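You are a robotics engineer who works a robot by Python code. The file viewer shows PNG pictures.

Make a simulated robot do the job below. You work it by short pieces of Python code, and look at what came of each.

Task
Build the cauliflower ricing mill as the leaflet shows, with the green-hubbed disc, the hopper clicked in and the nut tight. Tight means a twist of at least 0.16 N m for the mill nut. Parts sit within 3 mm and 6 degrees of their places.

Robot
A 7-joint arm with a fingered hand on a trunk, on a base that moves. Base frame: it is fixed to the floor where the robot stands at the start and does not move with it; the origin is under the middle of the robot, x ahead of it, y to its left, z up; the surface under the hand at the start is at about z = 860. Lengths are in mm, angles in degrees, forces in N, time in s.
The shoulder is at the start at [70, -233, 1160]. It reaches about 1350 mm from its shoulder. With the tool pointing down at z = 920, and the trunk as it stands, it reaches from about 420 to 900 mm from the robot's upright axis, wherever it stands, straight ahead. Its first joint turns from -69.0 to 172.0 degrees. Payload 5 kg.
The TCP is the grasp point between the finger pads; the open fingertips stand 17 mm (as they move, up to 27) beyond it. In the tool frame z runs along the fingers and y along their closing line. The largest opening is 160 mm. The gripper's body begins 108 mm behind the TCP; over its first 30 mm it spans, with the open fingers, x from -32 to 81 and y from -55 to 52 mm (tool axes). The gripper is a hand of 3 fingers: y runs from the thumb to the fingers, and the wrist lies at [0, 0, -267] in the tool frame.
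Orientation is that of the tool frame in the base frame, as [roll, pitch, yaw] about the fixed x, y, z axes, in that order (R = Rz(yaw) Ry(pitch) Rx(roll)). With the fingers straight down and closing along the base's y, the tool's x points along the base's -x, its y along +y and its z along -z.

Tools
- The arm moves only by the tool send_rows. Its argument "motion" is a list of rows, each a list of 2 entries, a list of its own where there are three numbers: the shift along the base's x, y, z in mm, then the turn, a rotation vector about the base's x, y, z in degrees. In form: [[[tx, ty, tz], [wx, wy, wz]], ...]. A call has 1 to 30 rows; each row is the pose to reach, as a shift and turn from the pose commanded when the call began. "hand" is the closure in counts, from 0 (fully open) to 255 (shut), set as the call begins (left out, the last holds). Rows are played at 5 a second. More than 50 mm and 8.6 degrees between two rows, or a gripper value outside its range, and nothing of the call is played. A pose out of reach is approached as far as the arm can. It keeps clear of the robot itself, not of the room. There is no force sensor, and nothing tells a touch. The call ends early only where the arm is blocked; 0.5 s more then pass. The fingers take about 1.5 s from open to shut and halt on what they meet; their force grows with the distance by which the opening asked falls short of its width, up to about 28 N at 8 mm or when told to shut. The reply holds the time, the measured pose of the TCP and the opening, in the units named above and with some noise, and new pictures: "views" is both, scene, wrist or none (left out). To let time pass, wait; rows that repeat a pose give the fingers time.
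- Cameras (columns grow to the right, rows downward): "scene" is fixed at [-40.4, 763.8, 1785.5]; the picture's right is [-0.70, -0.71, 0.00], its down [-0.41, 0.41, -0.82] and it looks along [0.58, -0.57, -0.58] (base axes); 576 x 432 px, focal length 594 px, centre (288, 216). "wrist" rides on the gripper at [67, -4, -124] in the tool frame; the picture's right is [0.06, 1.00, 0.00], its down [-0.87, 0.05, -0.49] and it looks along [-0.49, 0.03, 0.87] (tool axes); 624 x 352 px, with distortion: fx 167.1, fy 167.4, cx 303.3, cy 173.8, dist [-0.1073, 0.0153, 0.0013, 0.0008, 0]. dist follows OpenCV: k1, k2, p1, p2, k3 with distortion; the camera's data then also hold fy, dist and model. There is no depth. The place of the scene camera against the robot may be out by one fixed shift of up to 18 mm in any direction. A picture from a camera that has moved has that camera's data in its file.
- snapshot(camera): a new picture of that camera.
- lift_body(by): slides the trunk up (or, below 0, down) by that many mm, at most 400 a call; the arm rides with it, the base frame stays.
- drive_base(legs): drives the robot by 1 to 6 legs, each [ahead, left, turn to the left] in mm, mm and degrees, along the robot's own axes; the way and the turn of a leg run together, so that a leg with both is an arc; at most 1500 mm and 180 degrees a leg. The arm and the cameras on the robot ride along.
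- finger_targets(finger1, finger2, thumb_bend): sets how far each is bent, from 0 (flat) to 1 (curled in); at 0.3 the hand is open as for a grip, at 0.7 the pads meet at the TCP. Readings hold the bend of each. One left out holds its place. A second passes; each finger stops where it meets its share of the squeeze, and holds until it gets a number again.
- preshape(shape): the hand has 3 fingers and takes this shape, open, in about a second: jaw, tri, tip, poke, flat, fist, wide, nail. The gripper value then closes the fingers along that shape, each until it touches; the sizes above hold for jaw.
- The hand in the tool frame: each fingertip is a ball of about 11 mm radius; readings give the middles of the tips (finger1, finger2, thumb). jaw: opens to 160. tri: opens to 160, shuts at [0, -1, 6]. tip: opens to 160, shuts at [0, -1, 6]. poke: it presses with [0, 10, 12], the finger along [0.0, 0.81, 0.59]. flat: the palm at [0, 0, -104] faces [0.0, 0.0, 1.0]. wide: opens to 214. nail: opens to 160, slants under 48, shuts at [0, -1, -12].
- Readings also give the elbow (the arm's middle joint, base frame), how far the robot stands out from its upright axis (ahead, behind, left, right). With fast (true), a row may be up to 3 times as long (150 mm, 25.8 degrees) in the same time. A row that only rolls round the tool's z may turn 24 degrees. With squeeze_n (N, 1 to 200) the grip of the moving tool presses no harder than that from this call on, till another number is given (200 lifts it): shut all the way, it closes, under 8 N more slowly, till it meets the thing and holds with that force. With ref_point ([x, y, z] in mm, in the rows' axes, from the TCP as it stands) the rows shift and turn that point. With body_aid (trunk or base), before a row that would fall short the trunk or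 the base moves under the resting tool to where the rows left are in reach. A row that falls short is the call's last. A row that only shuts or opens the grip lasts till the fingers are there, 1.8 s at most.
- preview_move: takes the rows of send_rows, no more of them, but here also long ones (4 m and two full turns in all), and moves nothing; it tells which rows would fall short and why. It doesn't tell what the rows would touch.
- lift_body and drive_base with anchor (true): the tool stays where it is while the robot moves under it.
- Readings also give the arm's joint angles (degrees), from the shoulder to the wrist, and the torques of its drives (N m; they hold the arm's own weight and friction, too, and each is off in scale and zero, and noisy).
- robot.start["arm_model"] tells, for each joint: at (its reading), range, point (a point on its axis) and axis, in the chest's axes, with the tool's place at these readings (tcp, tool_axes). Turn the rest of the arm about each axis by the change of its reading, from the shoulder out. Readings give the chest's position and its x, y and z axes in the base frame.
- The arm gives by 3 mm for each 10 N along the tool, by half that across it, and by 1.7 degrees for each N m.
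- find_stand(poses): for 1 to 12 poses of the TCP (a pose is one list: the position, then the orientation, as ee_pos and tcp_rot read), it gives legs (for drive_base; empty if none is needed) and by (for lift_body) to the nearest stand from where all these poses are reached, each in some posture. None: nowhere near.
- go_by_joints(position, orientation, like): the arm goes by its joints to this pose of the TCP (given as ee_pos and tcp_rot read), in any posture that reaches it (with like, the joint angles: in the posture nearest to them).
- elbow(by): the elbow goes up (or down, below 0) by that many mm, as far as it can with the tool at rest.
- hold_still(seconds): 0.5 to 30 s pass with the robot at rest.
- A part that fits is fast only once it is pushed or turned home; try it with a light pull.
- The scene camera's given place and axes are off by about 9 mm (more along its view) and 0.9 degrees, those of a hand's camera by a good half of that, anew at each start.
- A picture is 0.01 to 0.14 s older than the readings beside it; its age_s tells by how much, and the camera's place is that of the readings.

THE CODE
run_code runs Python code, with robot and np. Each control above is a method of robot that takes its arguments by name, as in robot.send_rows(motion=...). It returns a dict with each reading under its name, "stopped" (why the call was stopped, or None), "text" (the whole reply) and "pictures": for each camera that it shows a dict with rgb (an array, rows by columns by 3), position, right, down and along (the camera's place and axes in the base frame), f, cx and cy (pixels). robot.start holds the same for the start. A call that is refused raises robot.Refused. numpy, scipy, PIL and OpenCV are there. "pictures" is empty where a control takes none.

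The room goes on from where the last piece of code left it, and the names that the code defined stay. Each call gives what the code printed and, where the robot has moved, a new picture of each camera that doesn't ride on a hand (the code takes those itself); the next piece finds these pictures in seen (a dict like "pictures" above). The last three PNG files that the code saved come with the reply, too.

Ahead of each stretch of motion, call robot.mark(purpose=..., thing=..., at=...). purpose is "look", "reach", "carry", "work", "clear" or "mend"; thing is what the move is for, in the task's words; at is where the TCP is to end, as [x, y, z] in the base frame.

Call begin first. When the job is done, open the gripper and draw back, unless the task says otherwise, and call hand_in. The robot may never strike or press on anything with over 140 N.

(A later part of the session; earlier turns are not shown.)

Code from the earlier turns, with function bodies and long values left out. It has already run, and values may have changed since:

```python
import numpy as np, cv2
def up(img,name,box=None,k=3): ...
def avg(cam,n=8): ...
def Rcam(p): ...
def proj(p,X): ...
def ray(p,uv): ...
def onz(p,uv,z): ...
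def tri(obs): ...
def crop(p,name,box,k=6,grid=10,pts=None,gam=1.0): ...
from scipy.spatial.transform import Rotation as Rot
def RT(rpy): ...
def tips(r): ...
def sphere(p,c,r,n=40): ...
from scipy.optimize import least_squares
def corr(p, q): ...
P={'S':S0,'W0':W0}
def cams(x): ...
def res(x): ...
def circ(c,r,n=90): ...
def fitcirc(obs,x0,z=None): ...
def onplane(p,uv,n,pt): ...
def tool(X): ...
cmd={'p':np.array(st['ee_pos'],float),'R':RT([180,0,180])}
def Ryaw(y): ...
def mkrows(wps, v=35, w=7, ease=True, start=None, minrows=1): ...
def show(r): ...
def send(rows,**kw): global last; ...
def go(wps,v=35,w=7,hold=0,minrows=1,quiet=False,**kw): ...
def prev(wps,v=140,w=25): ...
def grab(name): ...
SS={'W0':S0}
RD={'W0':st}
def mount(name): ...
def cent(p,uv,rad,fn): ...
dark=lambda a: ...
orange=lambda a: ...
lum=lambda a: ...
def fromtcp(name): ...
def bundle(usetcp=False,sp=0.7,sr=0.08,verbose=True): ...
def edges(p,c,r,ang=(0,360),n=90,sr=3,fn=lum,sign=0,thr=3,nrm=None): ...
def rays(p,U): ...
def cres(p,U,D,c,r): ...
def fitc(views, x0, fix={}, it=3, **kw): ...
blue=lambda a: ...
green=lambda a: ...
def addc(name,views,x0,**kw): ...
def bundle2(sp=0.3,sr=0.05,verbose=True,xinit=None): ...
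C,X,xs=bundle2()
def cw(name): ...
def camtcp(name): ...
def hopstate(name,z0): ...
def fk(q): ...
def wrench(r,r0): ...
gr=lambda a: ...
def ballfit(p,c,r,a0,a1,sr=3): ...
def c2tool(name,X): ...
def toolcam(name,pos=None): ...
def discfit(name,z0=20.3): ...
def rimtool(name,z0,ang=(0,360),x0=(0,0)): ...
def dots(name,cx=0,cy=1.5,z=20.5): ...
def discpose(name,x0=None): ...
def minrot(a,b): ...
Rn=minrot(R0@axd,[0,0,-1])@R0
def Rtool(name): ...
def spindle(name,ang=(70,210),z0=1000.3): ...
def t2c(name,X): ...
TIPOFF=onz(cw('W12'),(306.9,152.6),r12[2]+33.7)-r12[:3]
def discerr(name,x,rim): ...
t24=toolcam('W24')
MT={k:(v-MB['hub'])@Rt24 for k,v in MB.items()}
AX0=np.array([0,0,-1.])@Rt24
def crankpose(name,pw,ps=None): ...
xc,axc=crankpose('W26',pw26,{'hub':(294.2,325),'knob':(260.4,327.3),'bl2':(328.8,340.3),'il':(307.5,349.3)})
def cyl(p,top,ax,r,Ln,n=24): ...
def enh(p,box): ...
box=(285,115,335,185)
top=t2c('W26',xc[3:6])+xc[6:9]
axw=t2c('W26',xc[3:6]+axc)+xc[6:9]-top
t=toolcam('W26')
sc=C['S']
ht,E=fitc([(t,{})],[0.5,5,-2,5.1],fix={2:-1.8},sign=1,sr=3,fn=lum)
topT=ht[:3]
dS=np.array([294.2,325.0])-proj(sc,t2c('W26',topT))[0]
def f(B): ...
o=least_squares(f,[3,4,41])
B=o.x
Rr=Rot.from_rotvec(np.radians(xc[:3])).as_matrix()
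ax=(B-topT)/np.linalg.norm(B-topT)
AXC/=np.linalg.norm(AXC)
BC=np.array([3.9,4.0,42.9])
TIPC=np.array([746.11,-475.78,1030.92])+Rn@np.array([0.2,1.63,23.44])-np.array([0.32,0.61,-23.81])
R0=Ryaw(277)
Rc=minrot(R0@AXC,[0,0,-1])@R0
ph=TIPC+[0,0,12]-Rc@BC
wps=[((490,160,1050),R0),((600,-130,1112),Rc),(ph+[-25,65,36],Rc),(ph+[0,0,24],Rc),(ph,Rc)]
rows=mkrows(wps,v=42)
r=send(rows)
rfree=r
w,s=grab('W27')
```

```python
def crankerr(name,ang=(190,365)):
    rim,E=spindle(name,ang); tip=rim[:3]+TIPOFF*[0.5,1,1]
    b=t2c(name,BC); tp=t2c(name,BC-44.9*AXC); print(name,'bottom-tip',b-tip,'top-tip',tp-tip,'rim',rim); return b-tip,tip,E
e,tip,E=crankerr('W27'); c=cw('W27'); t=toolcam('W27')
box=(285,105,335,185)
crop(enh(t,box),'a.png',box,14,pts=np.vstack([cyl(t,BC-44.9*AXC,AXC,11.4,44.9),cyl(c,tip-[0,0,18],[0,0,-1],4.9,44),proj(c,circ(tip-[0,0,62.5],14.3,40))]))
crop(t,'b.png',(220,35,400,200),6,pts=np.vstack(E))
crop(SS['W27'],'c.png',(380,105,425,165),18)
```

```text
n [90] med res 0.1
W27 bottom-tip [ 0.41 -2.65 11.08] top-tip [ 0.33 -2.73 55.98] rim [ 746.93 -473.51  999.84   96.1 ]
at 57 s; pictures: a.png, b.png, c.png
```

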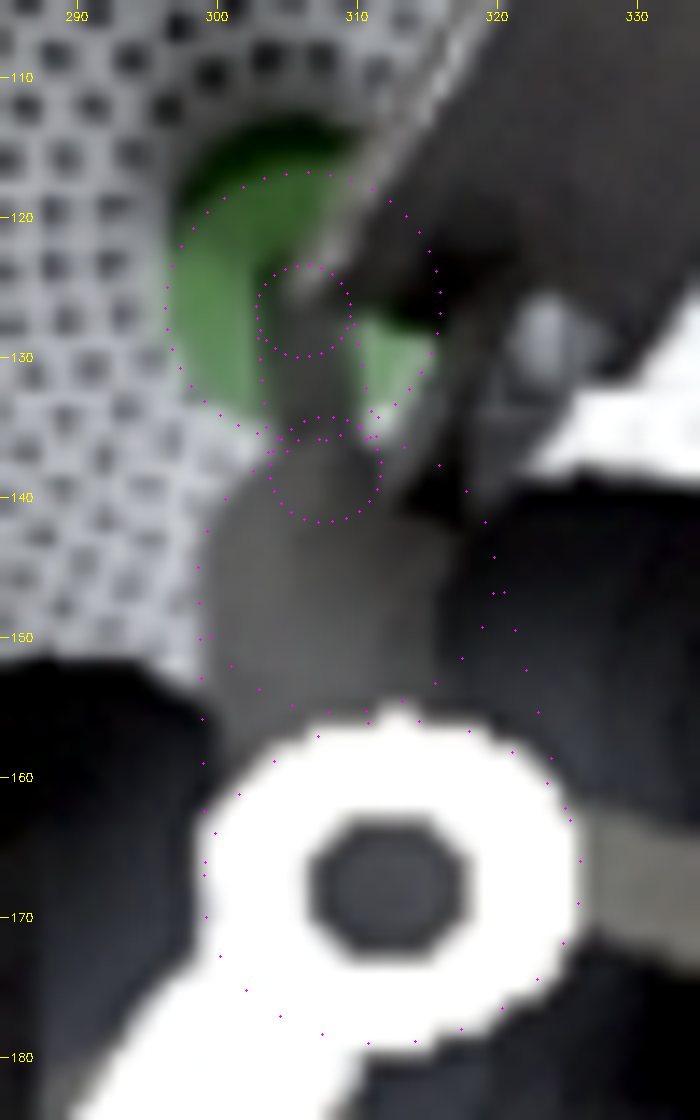

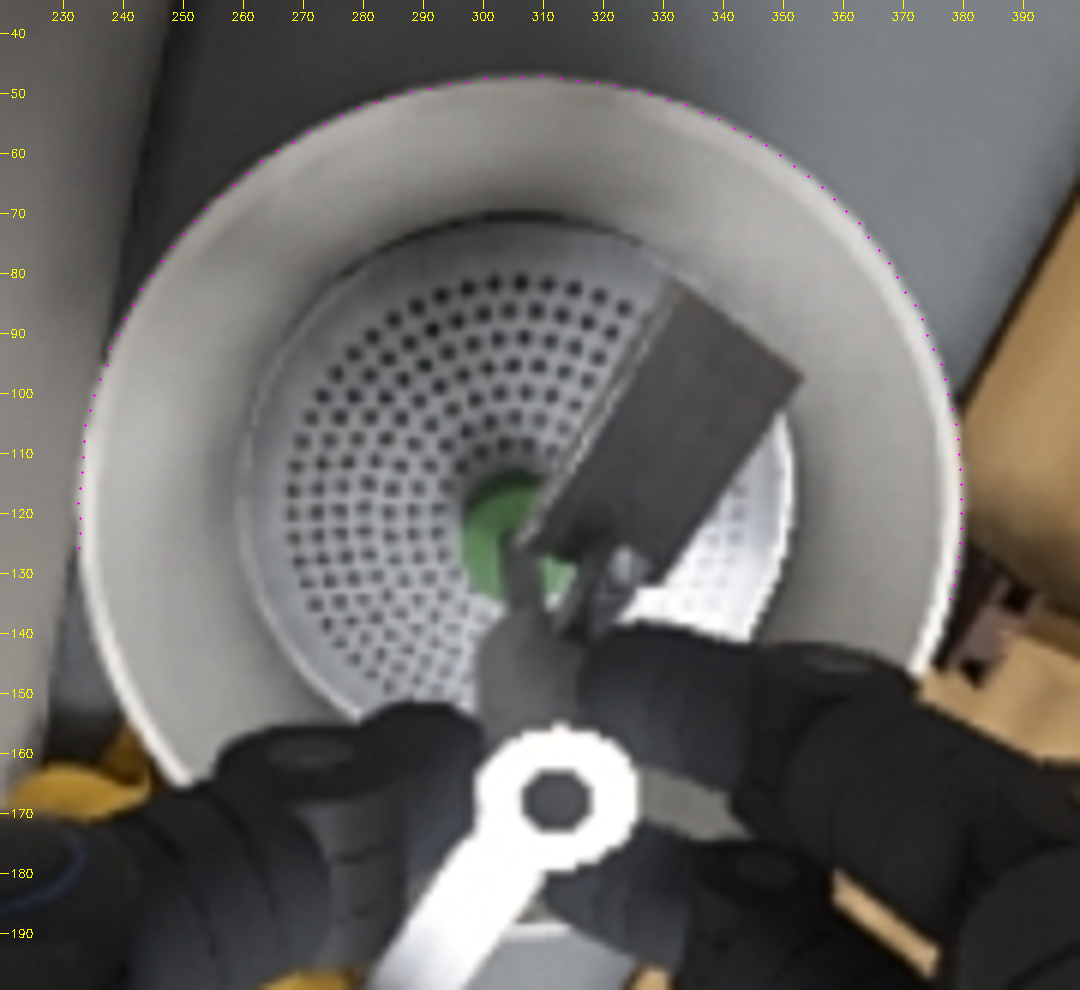

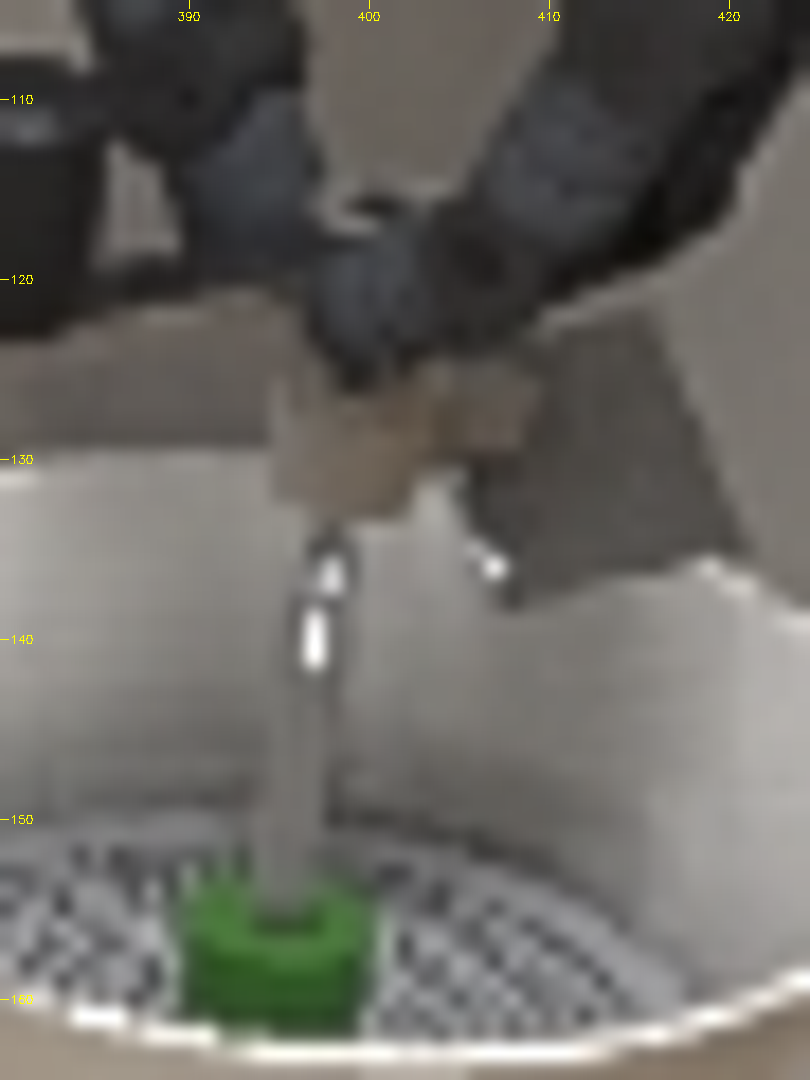

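```python
BC=BC+[-0.4,0,0]; AXC=(BC-np.array([0.3,5.25,-1.8])); AXC/=np.linalg.norm(AXC)
r=send([[[-0.4*f,2.0*f,z],[0,0,0]] for f,z in ((.6,-2),(1,-5.5),(1,-8.5))]); show(r); print(wrench(r,rfree))
w,s=grab('W28'); e,tip,E=crankerr('W28'); c=cw('W28'); t=toolcam('W28')
crop(enh(t,box),'a.png',box,14,pts=np.vstack([cyl(t,BC-44.9*AXC,AXC,11.4,44.9),cyl(c,tip-[0,0,18],[0,0,-1],4.9,44),proj(c,circ(tip-[0,0,62.5],14.3,40))]))
crop(s,'c.png',(380,105,425,165),18)
```

```text
t 57.5 pos [750.0, -469.1, 1080.0] rot [178.4, 4.7, -83.1] open 12.9 stop None
  q [145.3, 43.9, -145.6, 94.1, -75.4, 39.9, -60.8] tau [37.97, -22.58, 14.56, -9.09, 0.0, 0.55, -0.28] tips [[15.3, 17.8, 4.4], [-15.4, 14.6, 5.6], [0.2, -14.2, 4.0]]
[-0.27  0.33  0.57 -0.05  0.02  0.05]
  n [90] med res 0.1
W28 bottom-tip [-0.87  0.01  3.23] top-tip [-0.86 -0.56 48.13] rim [ 746.09 -474.08 1001.13   96.1 ]
at 58 s; pictures: scene, a.png, c.png
```

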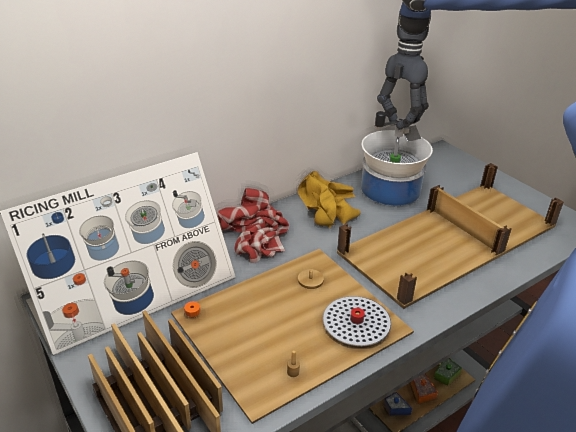

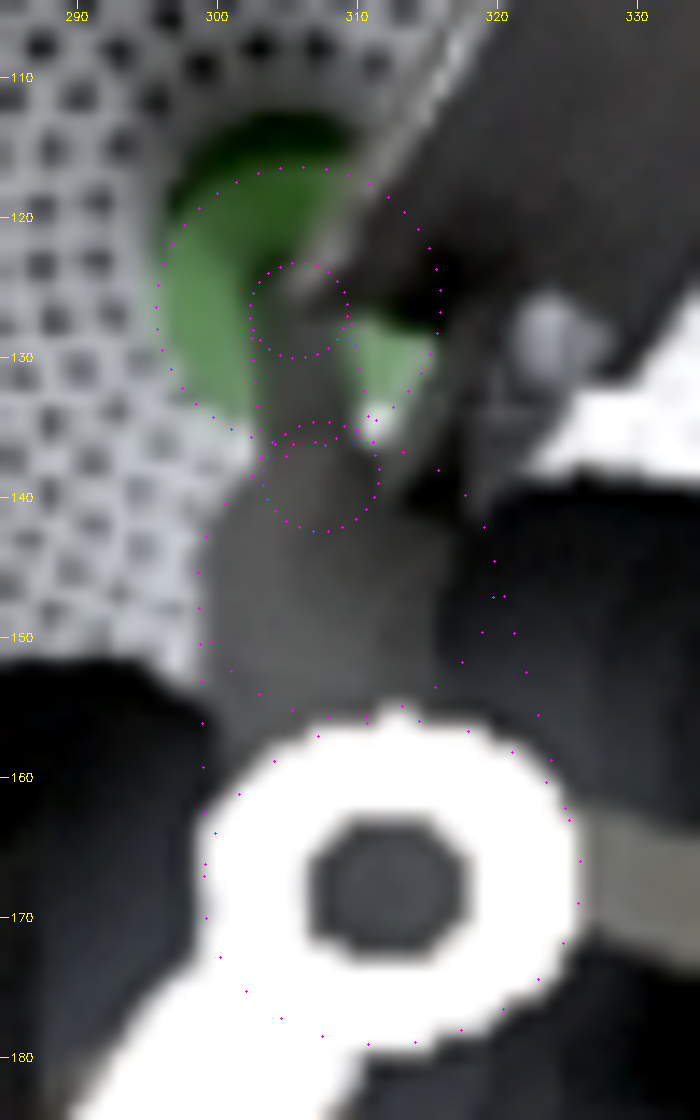

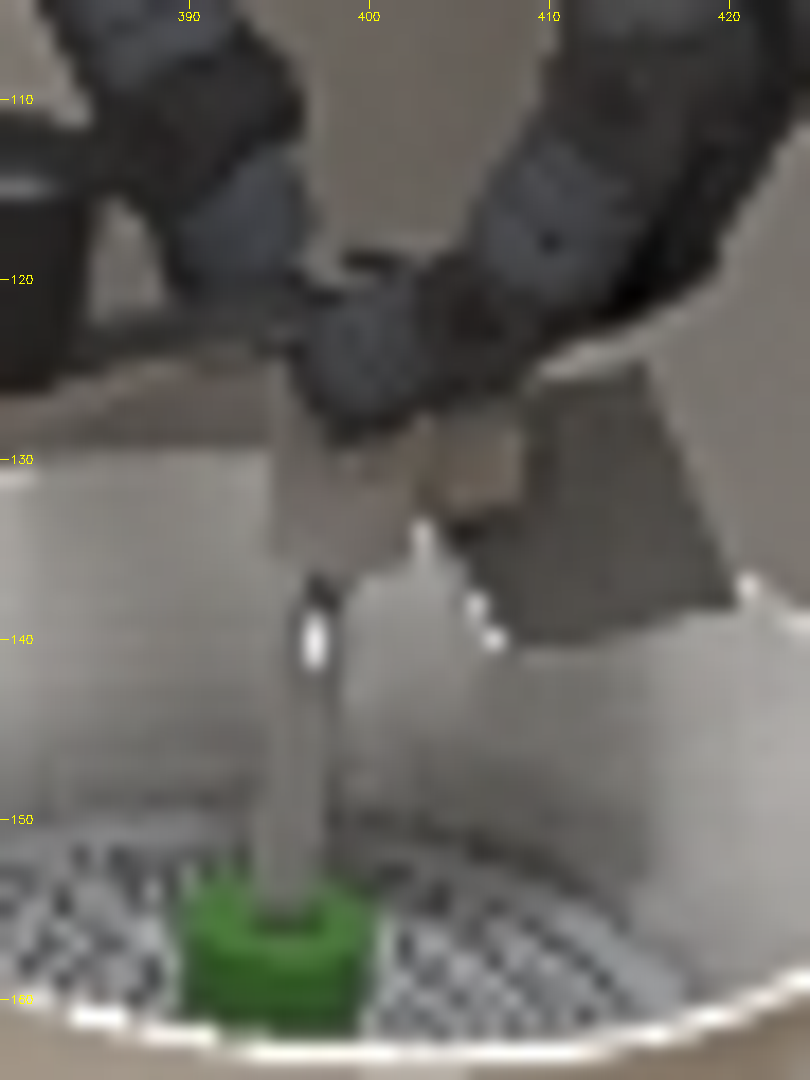

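```python
r=send([[[0.8,-0.2,z],[0,0,0]] for z in (-1.5,-4.5,-9,-14)]); show(r); print(wrench(r,rfree))
w,s=grab('W29'); e,tip,E=crankerr('W29'); c=cw('W29'); t=toolcam('W29')
box=(260,70,360,255)
crop(t,'a.png',box,7,pts=np.vstack([cyl(t,BC-44.9*AXC,AXC,11.4,44.9),cyl(c,tip-[0,0,18],[0,0,-1],4.9,44),proj(c,circ(tip-[0,0,62.5],14.3,40))]))
crop(s,'c.png',(375,105,425,165),18)
```

```text
t 58.6 pos [751.3, -470.5, 1066.5] rot [178.4, 4.7, -83.0] open 12.9 stop None
  q [144.5, 44.5, -145.4, 94.6, -74.7, 39.0, -60.2] tau [38.4, -22.1, 14.94, -8.69, 0.2, 0.35, -0.24] tips [[15.3, 17.8, 4.4], [-15.4, 14.6, 5.6], [0.2, -14.2, 4.0]]
[-1.48  1.05  0.02 -0.18 -0.69 -0.03]
  n [90] med res 0.1
W29 bottom-tip [-0.09 -0.54 -9.93] top-tip [-0.05 -1.02 34.97] rim [ 745.9  -474.33  999.25   96.1 ]
at 59 s; pictures: scene, a.png, c.png
```

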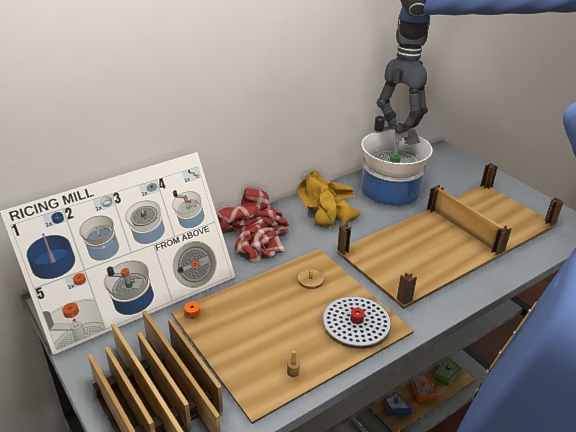

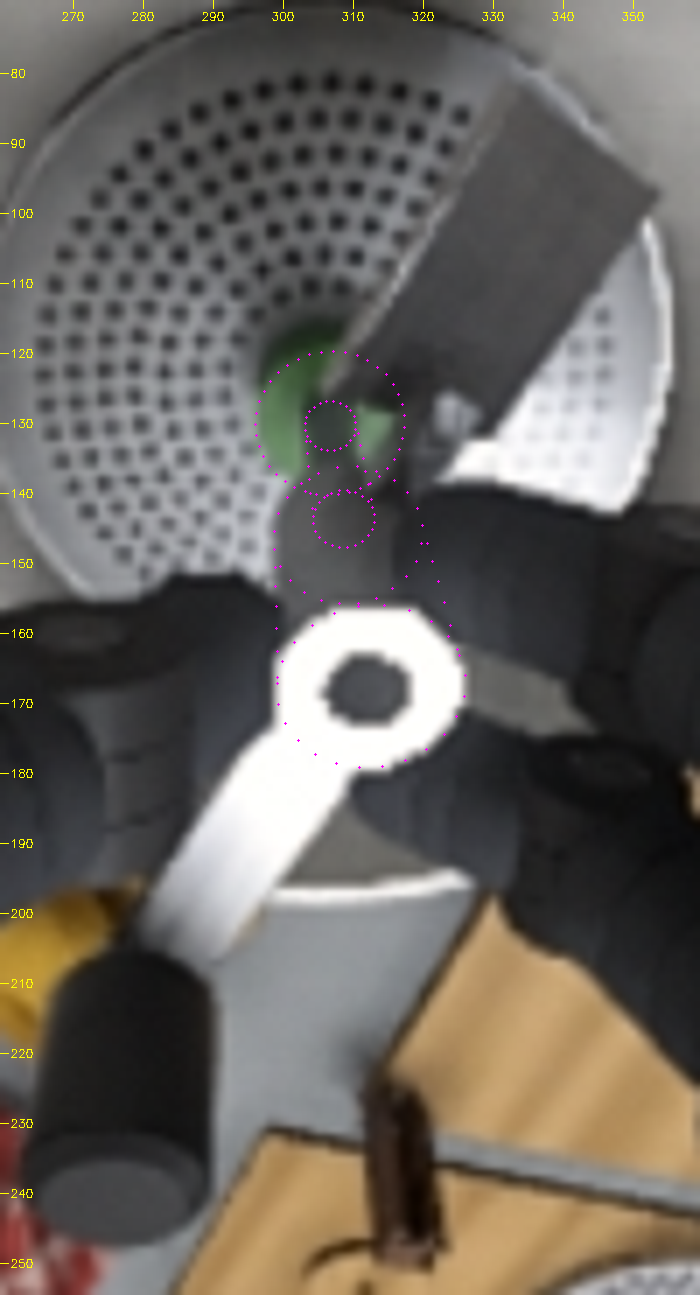

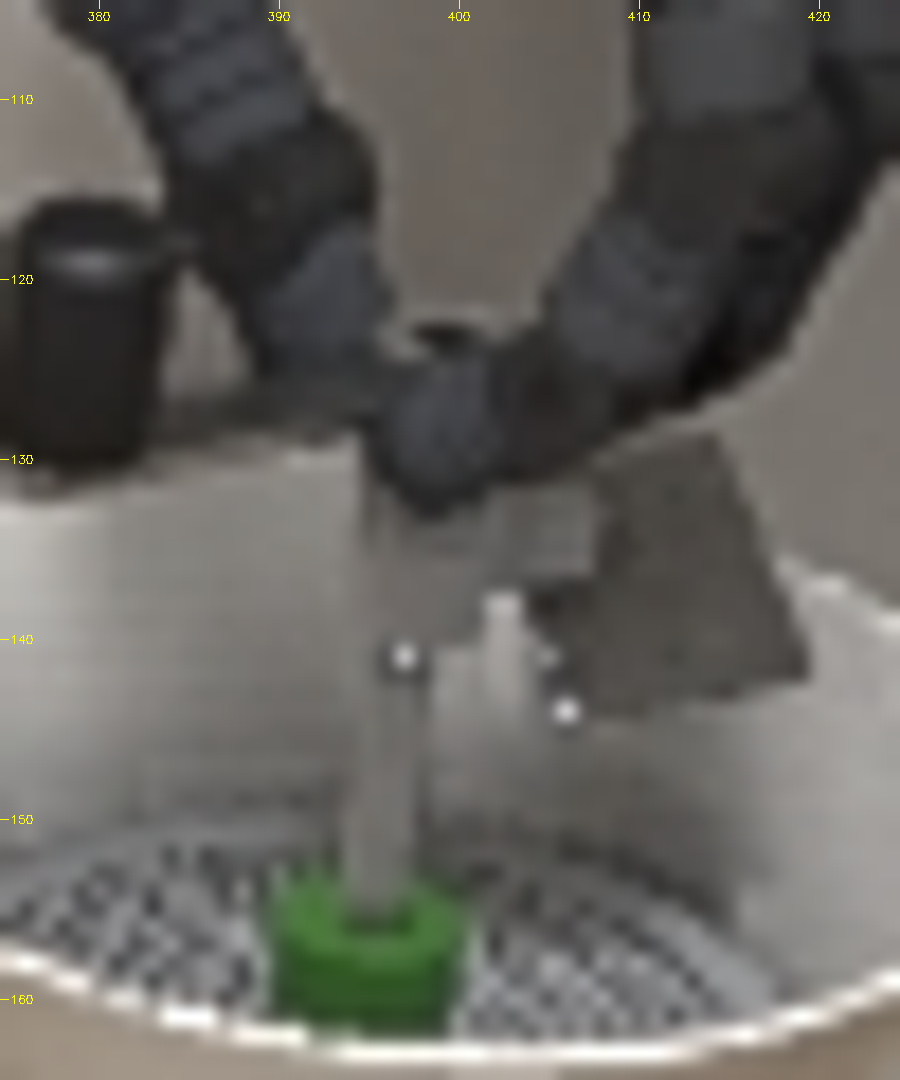

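```python
r=send([[[0.1,0.4,z],[0,0,0]] for z in (-2.5,-5.5,-9,-13,-17)]); show(r); f=wrench(r,rfree); print(f)
w,s=grab('W30'); e,tip,E=crankerr('W30')
if e[2]<-24.5 and f[2]>-6:
    dz=-62.5-e[2]-2
    r=send([[[0,0,z*dz],[0,0,0]] for z in (.12,.32,.54,.74,.87,.95,1)]); show(r); print(wrench(r,rfree))
    w,s=grab('W31'); e,tip,E=crankerr('W31')
crop(w,'a.png',(170,0,450,270),5,pts=np.vstack(E))
crop(s,'c.png',(350,90,450,200),10)
```

```text
t 60.0 pos [752.0, -469.6, 1048.7] rot [178.4, 4.7, -83.1] open 12.8 stop None
  q [143.2, 45.1, -145.1, 95.3, -73.7, 37.6, -59.3] tau [38.63, -23.27, 15.22, -9.02, 0.34, 0.45, -0.25] tips [[15.3, 17.8, 4.4], [-15.4, 14.6, 5.6], [0.2, -14.2, 4.0]]
[ 0.07  1.56  0.84 -0.26 -0.2   0.01]
  n [90] med res 0.1
W30 bottom-tip [  1.01   0.   -28.3 ] top-tip [ 1.04 -0.52 16.6 ] rim [ 746.1  -473.41 1001.2    96.1 ]
t 61.6 pos [751.4, -468.7, 1014.1] rot [178.4, 4.7, -83.0] open 12.9 stop None
  q [139.4, 47.6, -141.7, 96.4, -74.2, 33.8, -58.5] tau [34.51, -21.75, 15.22, -6.84, 1.31, 0.46, -0.17] tips [[15.3, 17.8, 4.4], [-15.4, 14.6, 5.6], [0.2, -14.2, 4.0]]
[-0.6   4.83 -5.5  -0.33 -1.14 -0.13]
  n [90] med res 0.09
W31 bottom-tip [  0.53   0.09 -62.27] top-tip [  0.61  -0.37 -17.37] rim [ 745.91 -473.16  999.78   96.1 ]
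at 62 s; pictures: scene, a.png, c.png
```

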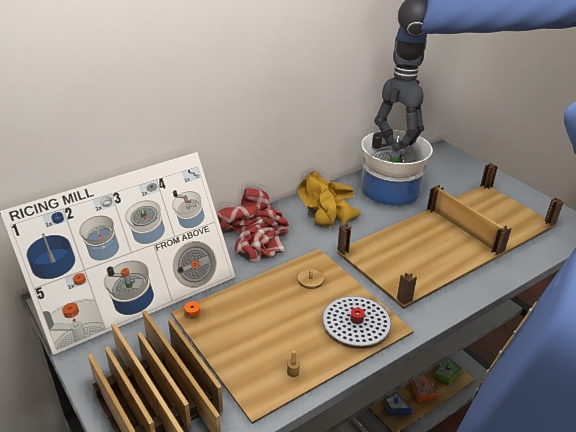

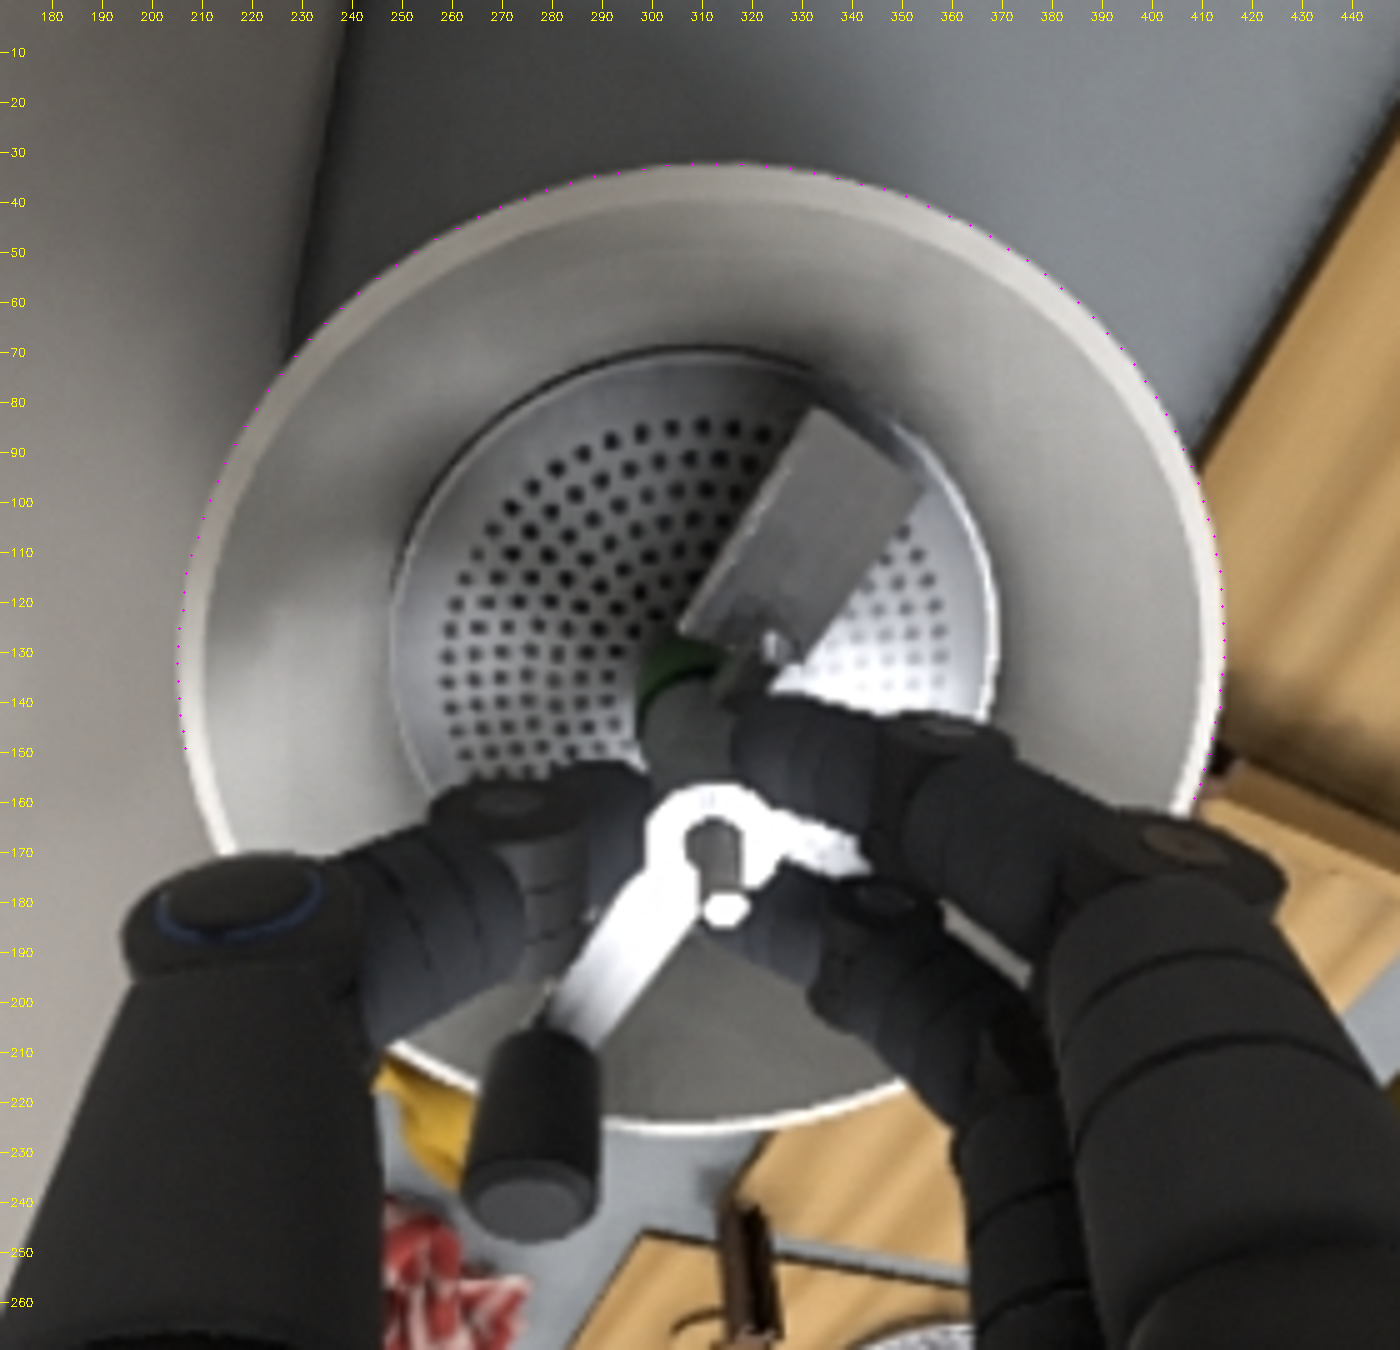

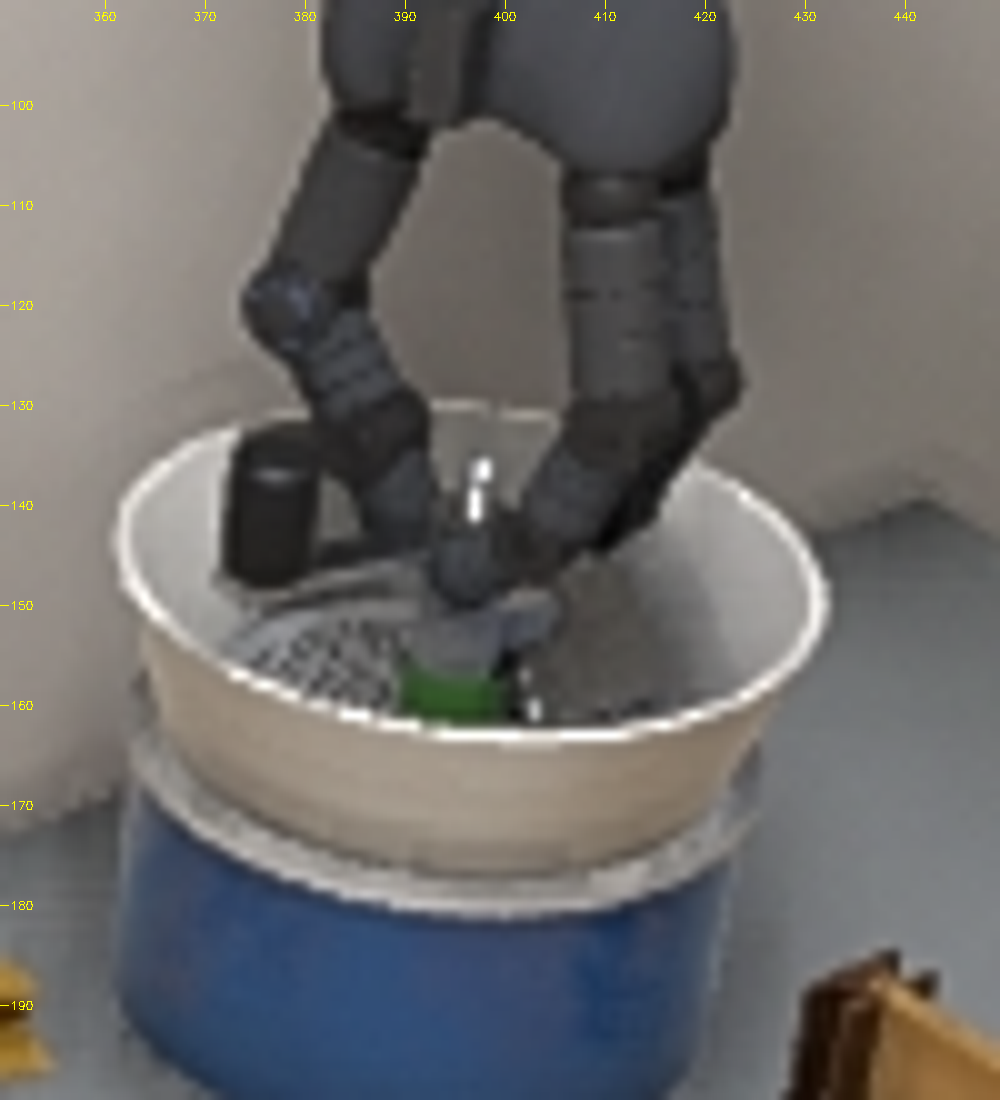

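```python
x,E=fitc([(C['W0'],{}),(C['W1'],dict(ang=(-130,60))),(C['S'],dict(sr=1.2,ang=(-130,50)))],[730.7,244.5,885.4,17],sign=-1,sr=2,fn=lambda a:a[...,0]-a[...,1]); print('nut',x)
for nm,name,uv,xt in [('f k2','W15',(361,145.5),28),('t k2','W15',(260.5,159),13),('f k1','W15',(407,168),29),('t k1','W15',(208,179),14),('f k2','W13',(378,147.5),28),('t k2','W13',(244,159),13)]:
    print(nm,name,RD[name]['opening'],onplane(toolcam(name),uv,[1,0,0],[xt,0,0]))
for name,pts in [('W15',[('fk2',(292.5,273.5),28),('fk1',(288,260),29),('tk2',(327,265),13),('tk1',(338,254),14)])]:
    r_=RD[name]; E_=np.array(r_['ee_pos']); R_=RT(r_['tcp_rot'])
    for nm,uv,xt in pts: print(nm,(onplane(C['S'],uv,R_[:,0],E_+R_[:,0]*xt)-E_)@R_)
crop(P['W15'],'a.png',(190,120,440,230),6,gam=0.5)
crop(SS['W31'],'b.png',(165,285,225,335),16,pts=np.vstack([proj(C['S'],circ(x[:3],x[3],40)),proj(C['S'],circ(x[:3]-[0,0,14],x[3],40))]))
crop(SS['W15'],'c.png',(275,225,350,290),14,gam=0.5)
```

```text
n [90, 90, 90] med res 0.19
nut [731.23 244.36 884.72  16.66]
f k2 W15 22.9 [ 28.    35.86 -18.05]
t k2 W15 22.9 [ 13.   -34.67 -16.47]
f k1 W15 22.9 [ 29.    49.91 -52.62]
t k1 W15 22.9 [ 14.   -57.83 -48.69]
f k2 W13 49.8 [ 28.    47.64 -19.75]
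t k2 W13 49.8 [ 13.   -46.45 -17.75]
fk2 [ 28.    43.69 -11.49]
fk1 [ 29.    54.67 -51.84]
tk2 [ 13.   -35.21 -19.46]
tk1 [ 14.   -57.75 -51.04]
at 62 s; pictures: a.png, b.png, c.png
```

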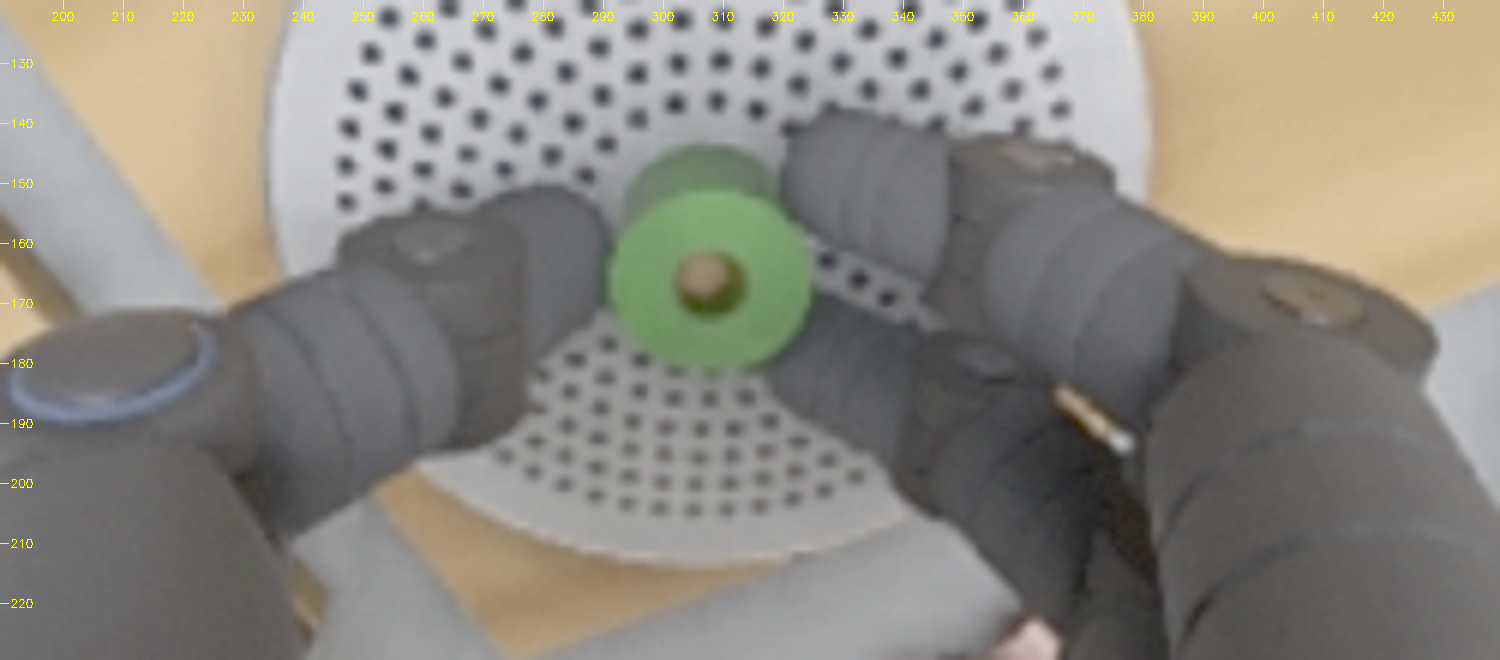

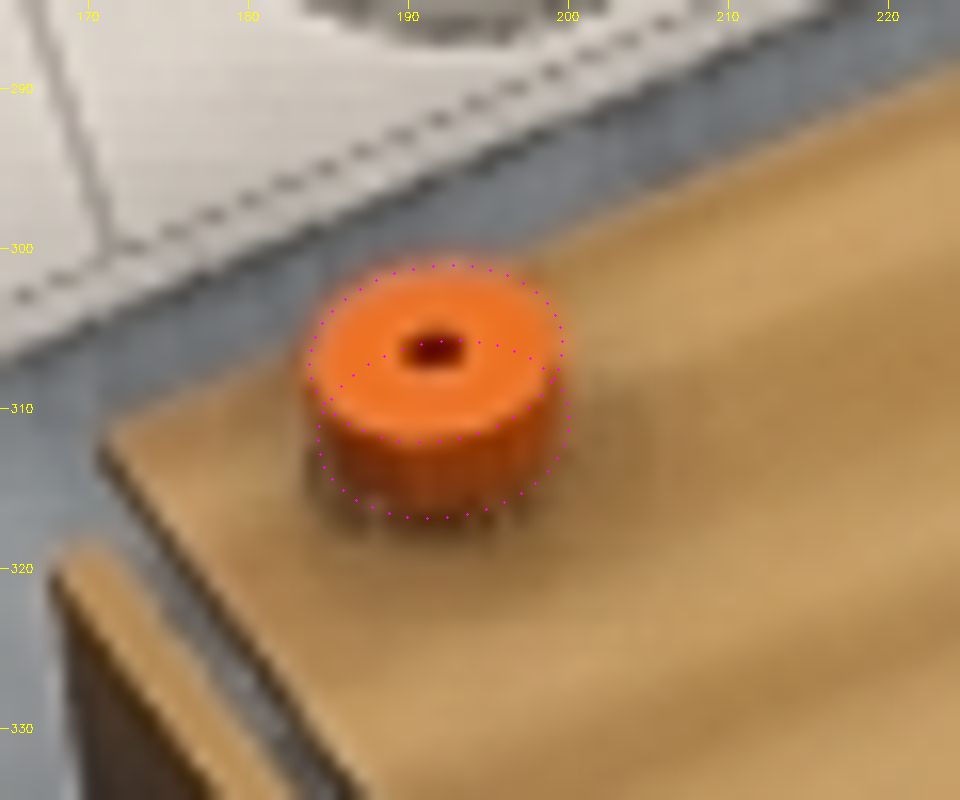

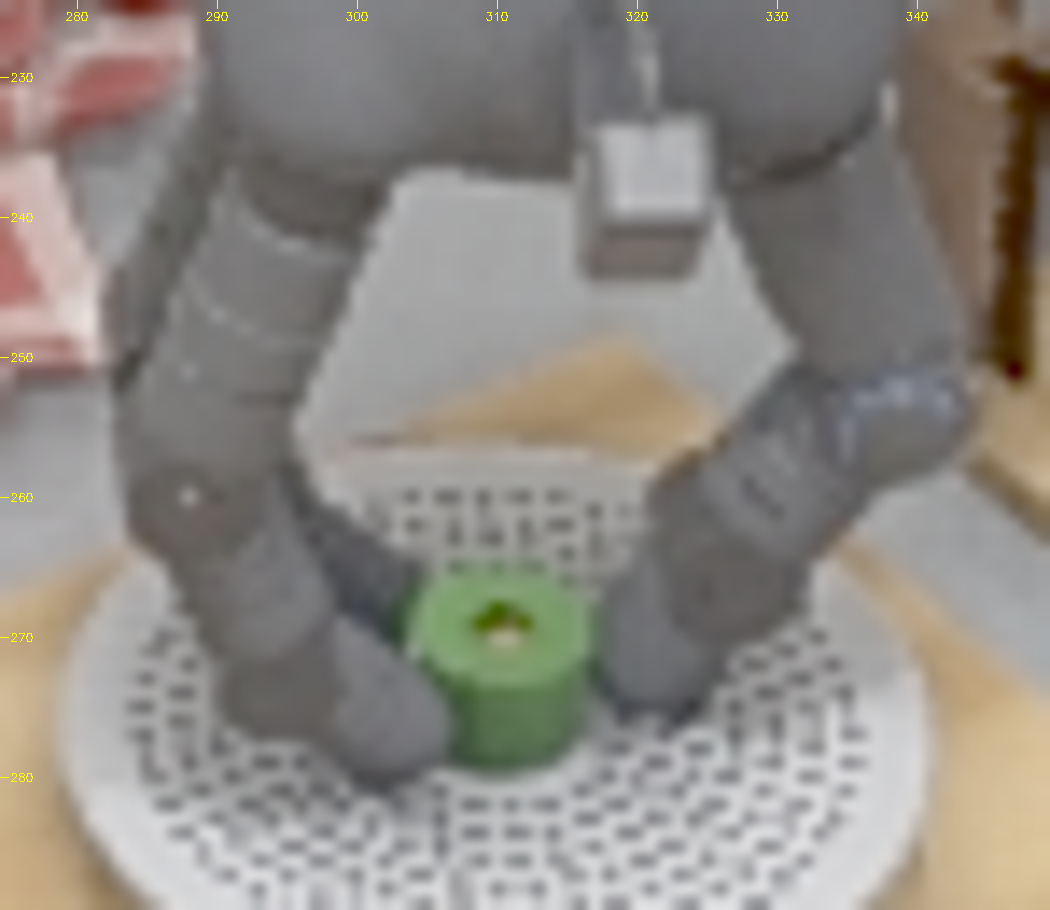

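```python
robot.mark(purpose='clear',thing='crank',at=[750,-472,1078])
p0=cmd['p'].copy(); R0=cmd['R']
wv=np.degrees(Rot.from_matrix(Ryaw(277)@R0.T).as_rotvec())
rows=[[[-4*f,-2*f,z],list(wv*f)] for z,f in ((1,0),(2,0),(5,0),(16,.1),(36,.45),(56,.8),(68,1))]
r=send(rows,hand=175); show(r)
w,s=grab('W32')
robot.mark(purpose='reach',thing='mill nut',at=[733,244,885])
Rn_=Ryaw(310); pn=np.array([731.2+0.7,244.4-2,925])-Rn_@[0,1.8,0]
wps=[((735,-340,1095),Ryaw(282)),((715,80,1040),Ryaw(302)),((pn[0]-2,pn[1]-8,965),Rn_),(pn,Rn_)]
prev(wps)
r=go(wps,v=42,w=8)
w2,s2=grab('W33')
crop(w,'a.png',(200,30,420,230),6)
crop(w2,'b.png',(200,50,420,250),6)
crop(s,'c.png',(350,90,450,200),10)
```

```text
t 64.3 pos [745.9, -471.8, 1079.4] rot [-179.9, 0.4, -83.1] open 51.4 stop None
  q [144.6, 45.5, -141.9, 96.5, -78.5, 33.6, -59.3] tau [36.29, -22.83, 14.02, -8.7, -0.04, 0.41, -0.26] tips [[15.3, 36.0, 6.2], [-14.8, 36.3, 6.4], [0.5, -37.5, 3.9]]
every row is in reach
fingertips at the last pose, as now bent (base frame): [[714.0, 211.0, 921.0], [695.0, 234.0, 921.0], [760.0, 269.0, 923.0]]
t 69.3 pos [732.1, 246.2, 924.6] rot [-179.8, 0.2, -50.1] open 51.4 stop None
  q [121.4, -6.7, -118.1, 86.0, -59.8, 32.9, -35.9] tau [46.95, 12.3, 12.95, -8.75, 0.09, 0.25, -0.2] tips [[15.3, 36.0, 6.2], [-14.8, 36.3, 6.4], [0.5, -37.5, 3.9]]
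  cmd [733.28 243.56 925.  ] err [-1.18  2.64 -0.4 ]
at 69 s; pictures: scene, a.png, b.png, c.png
```

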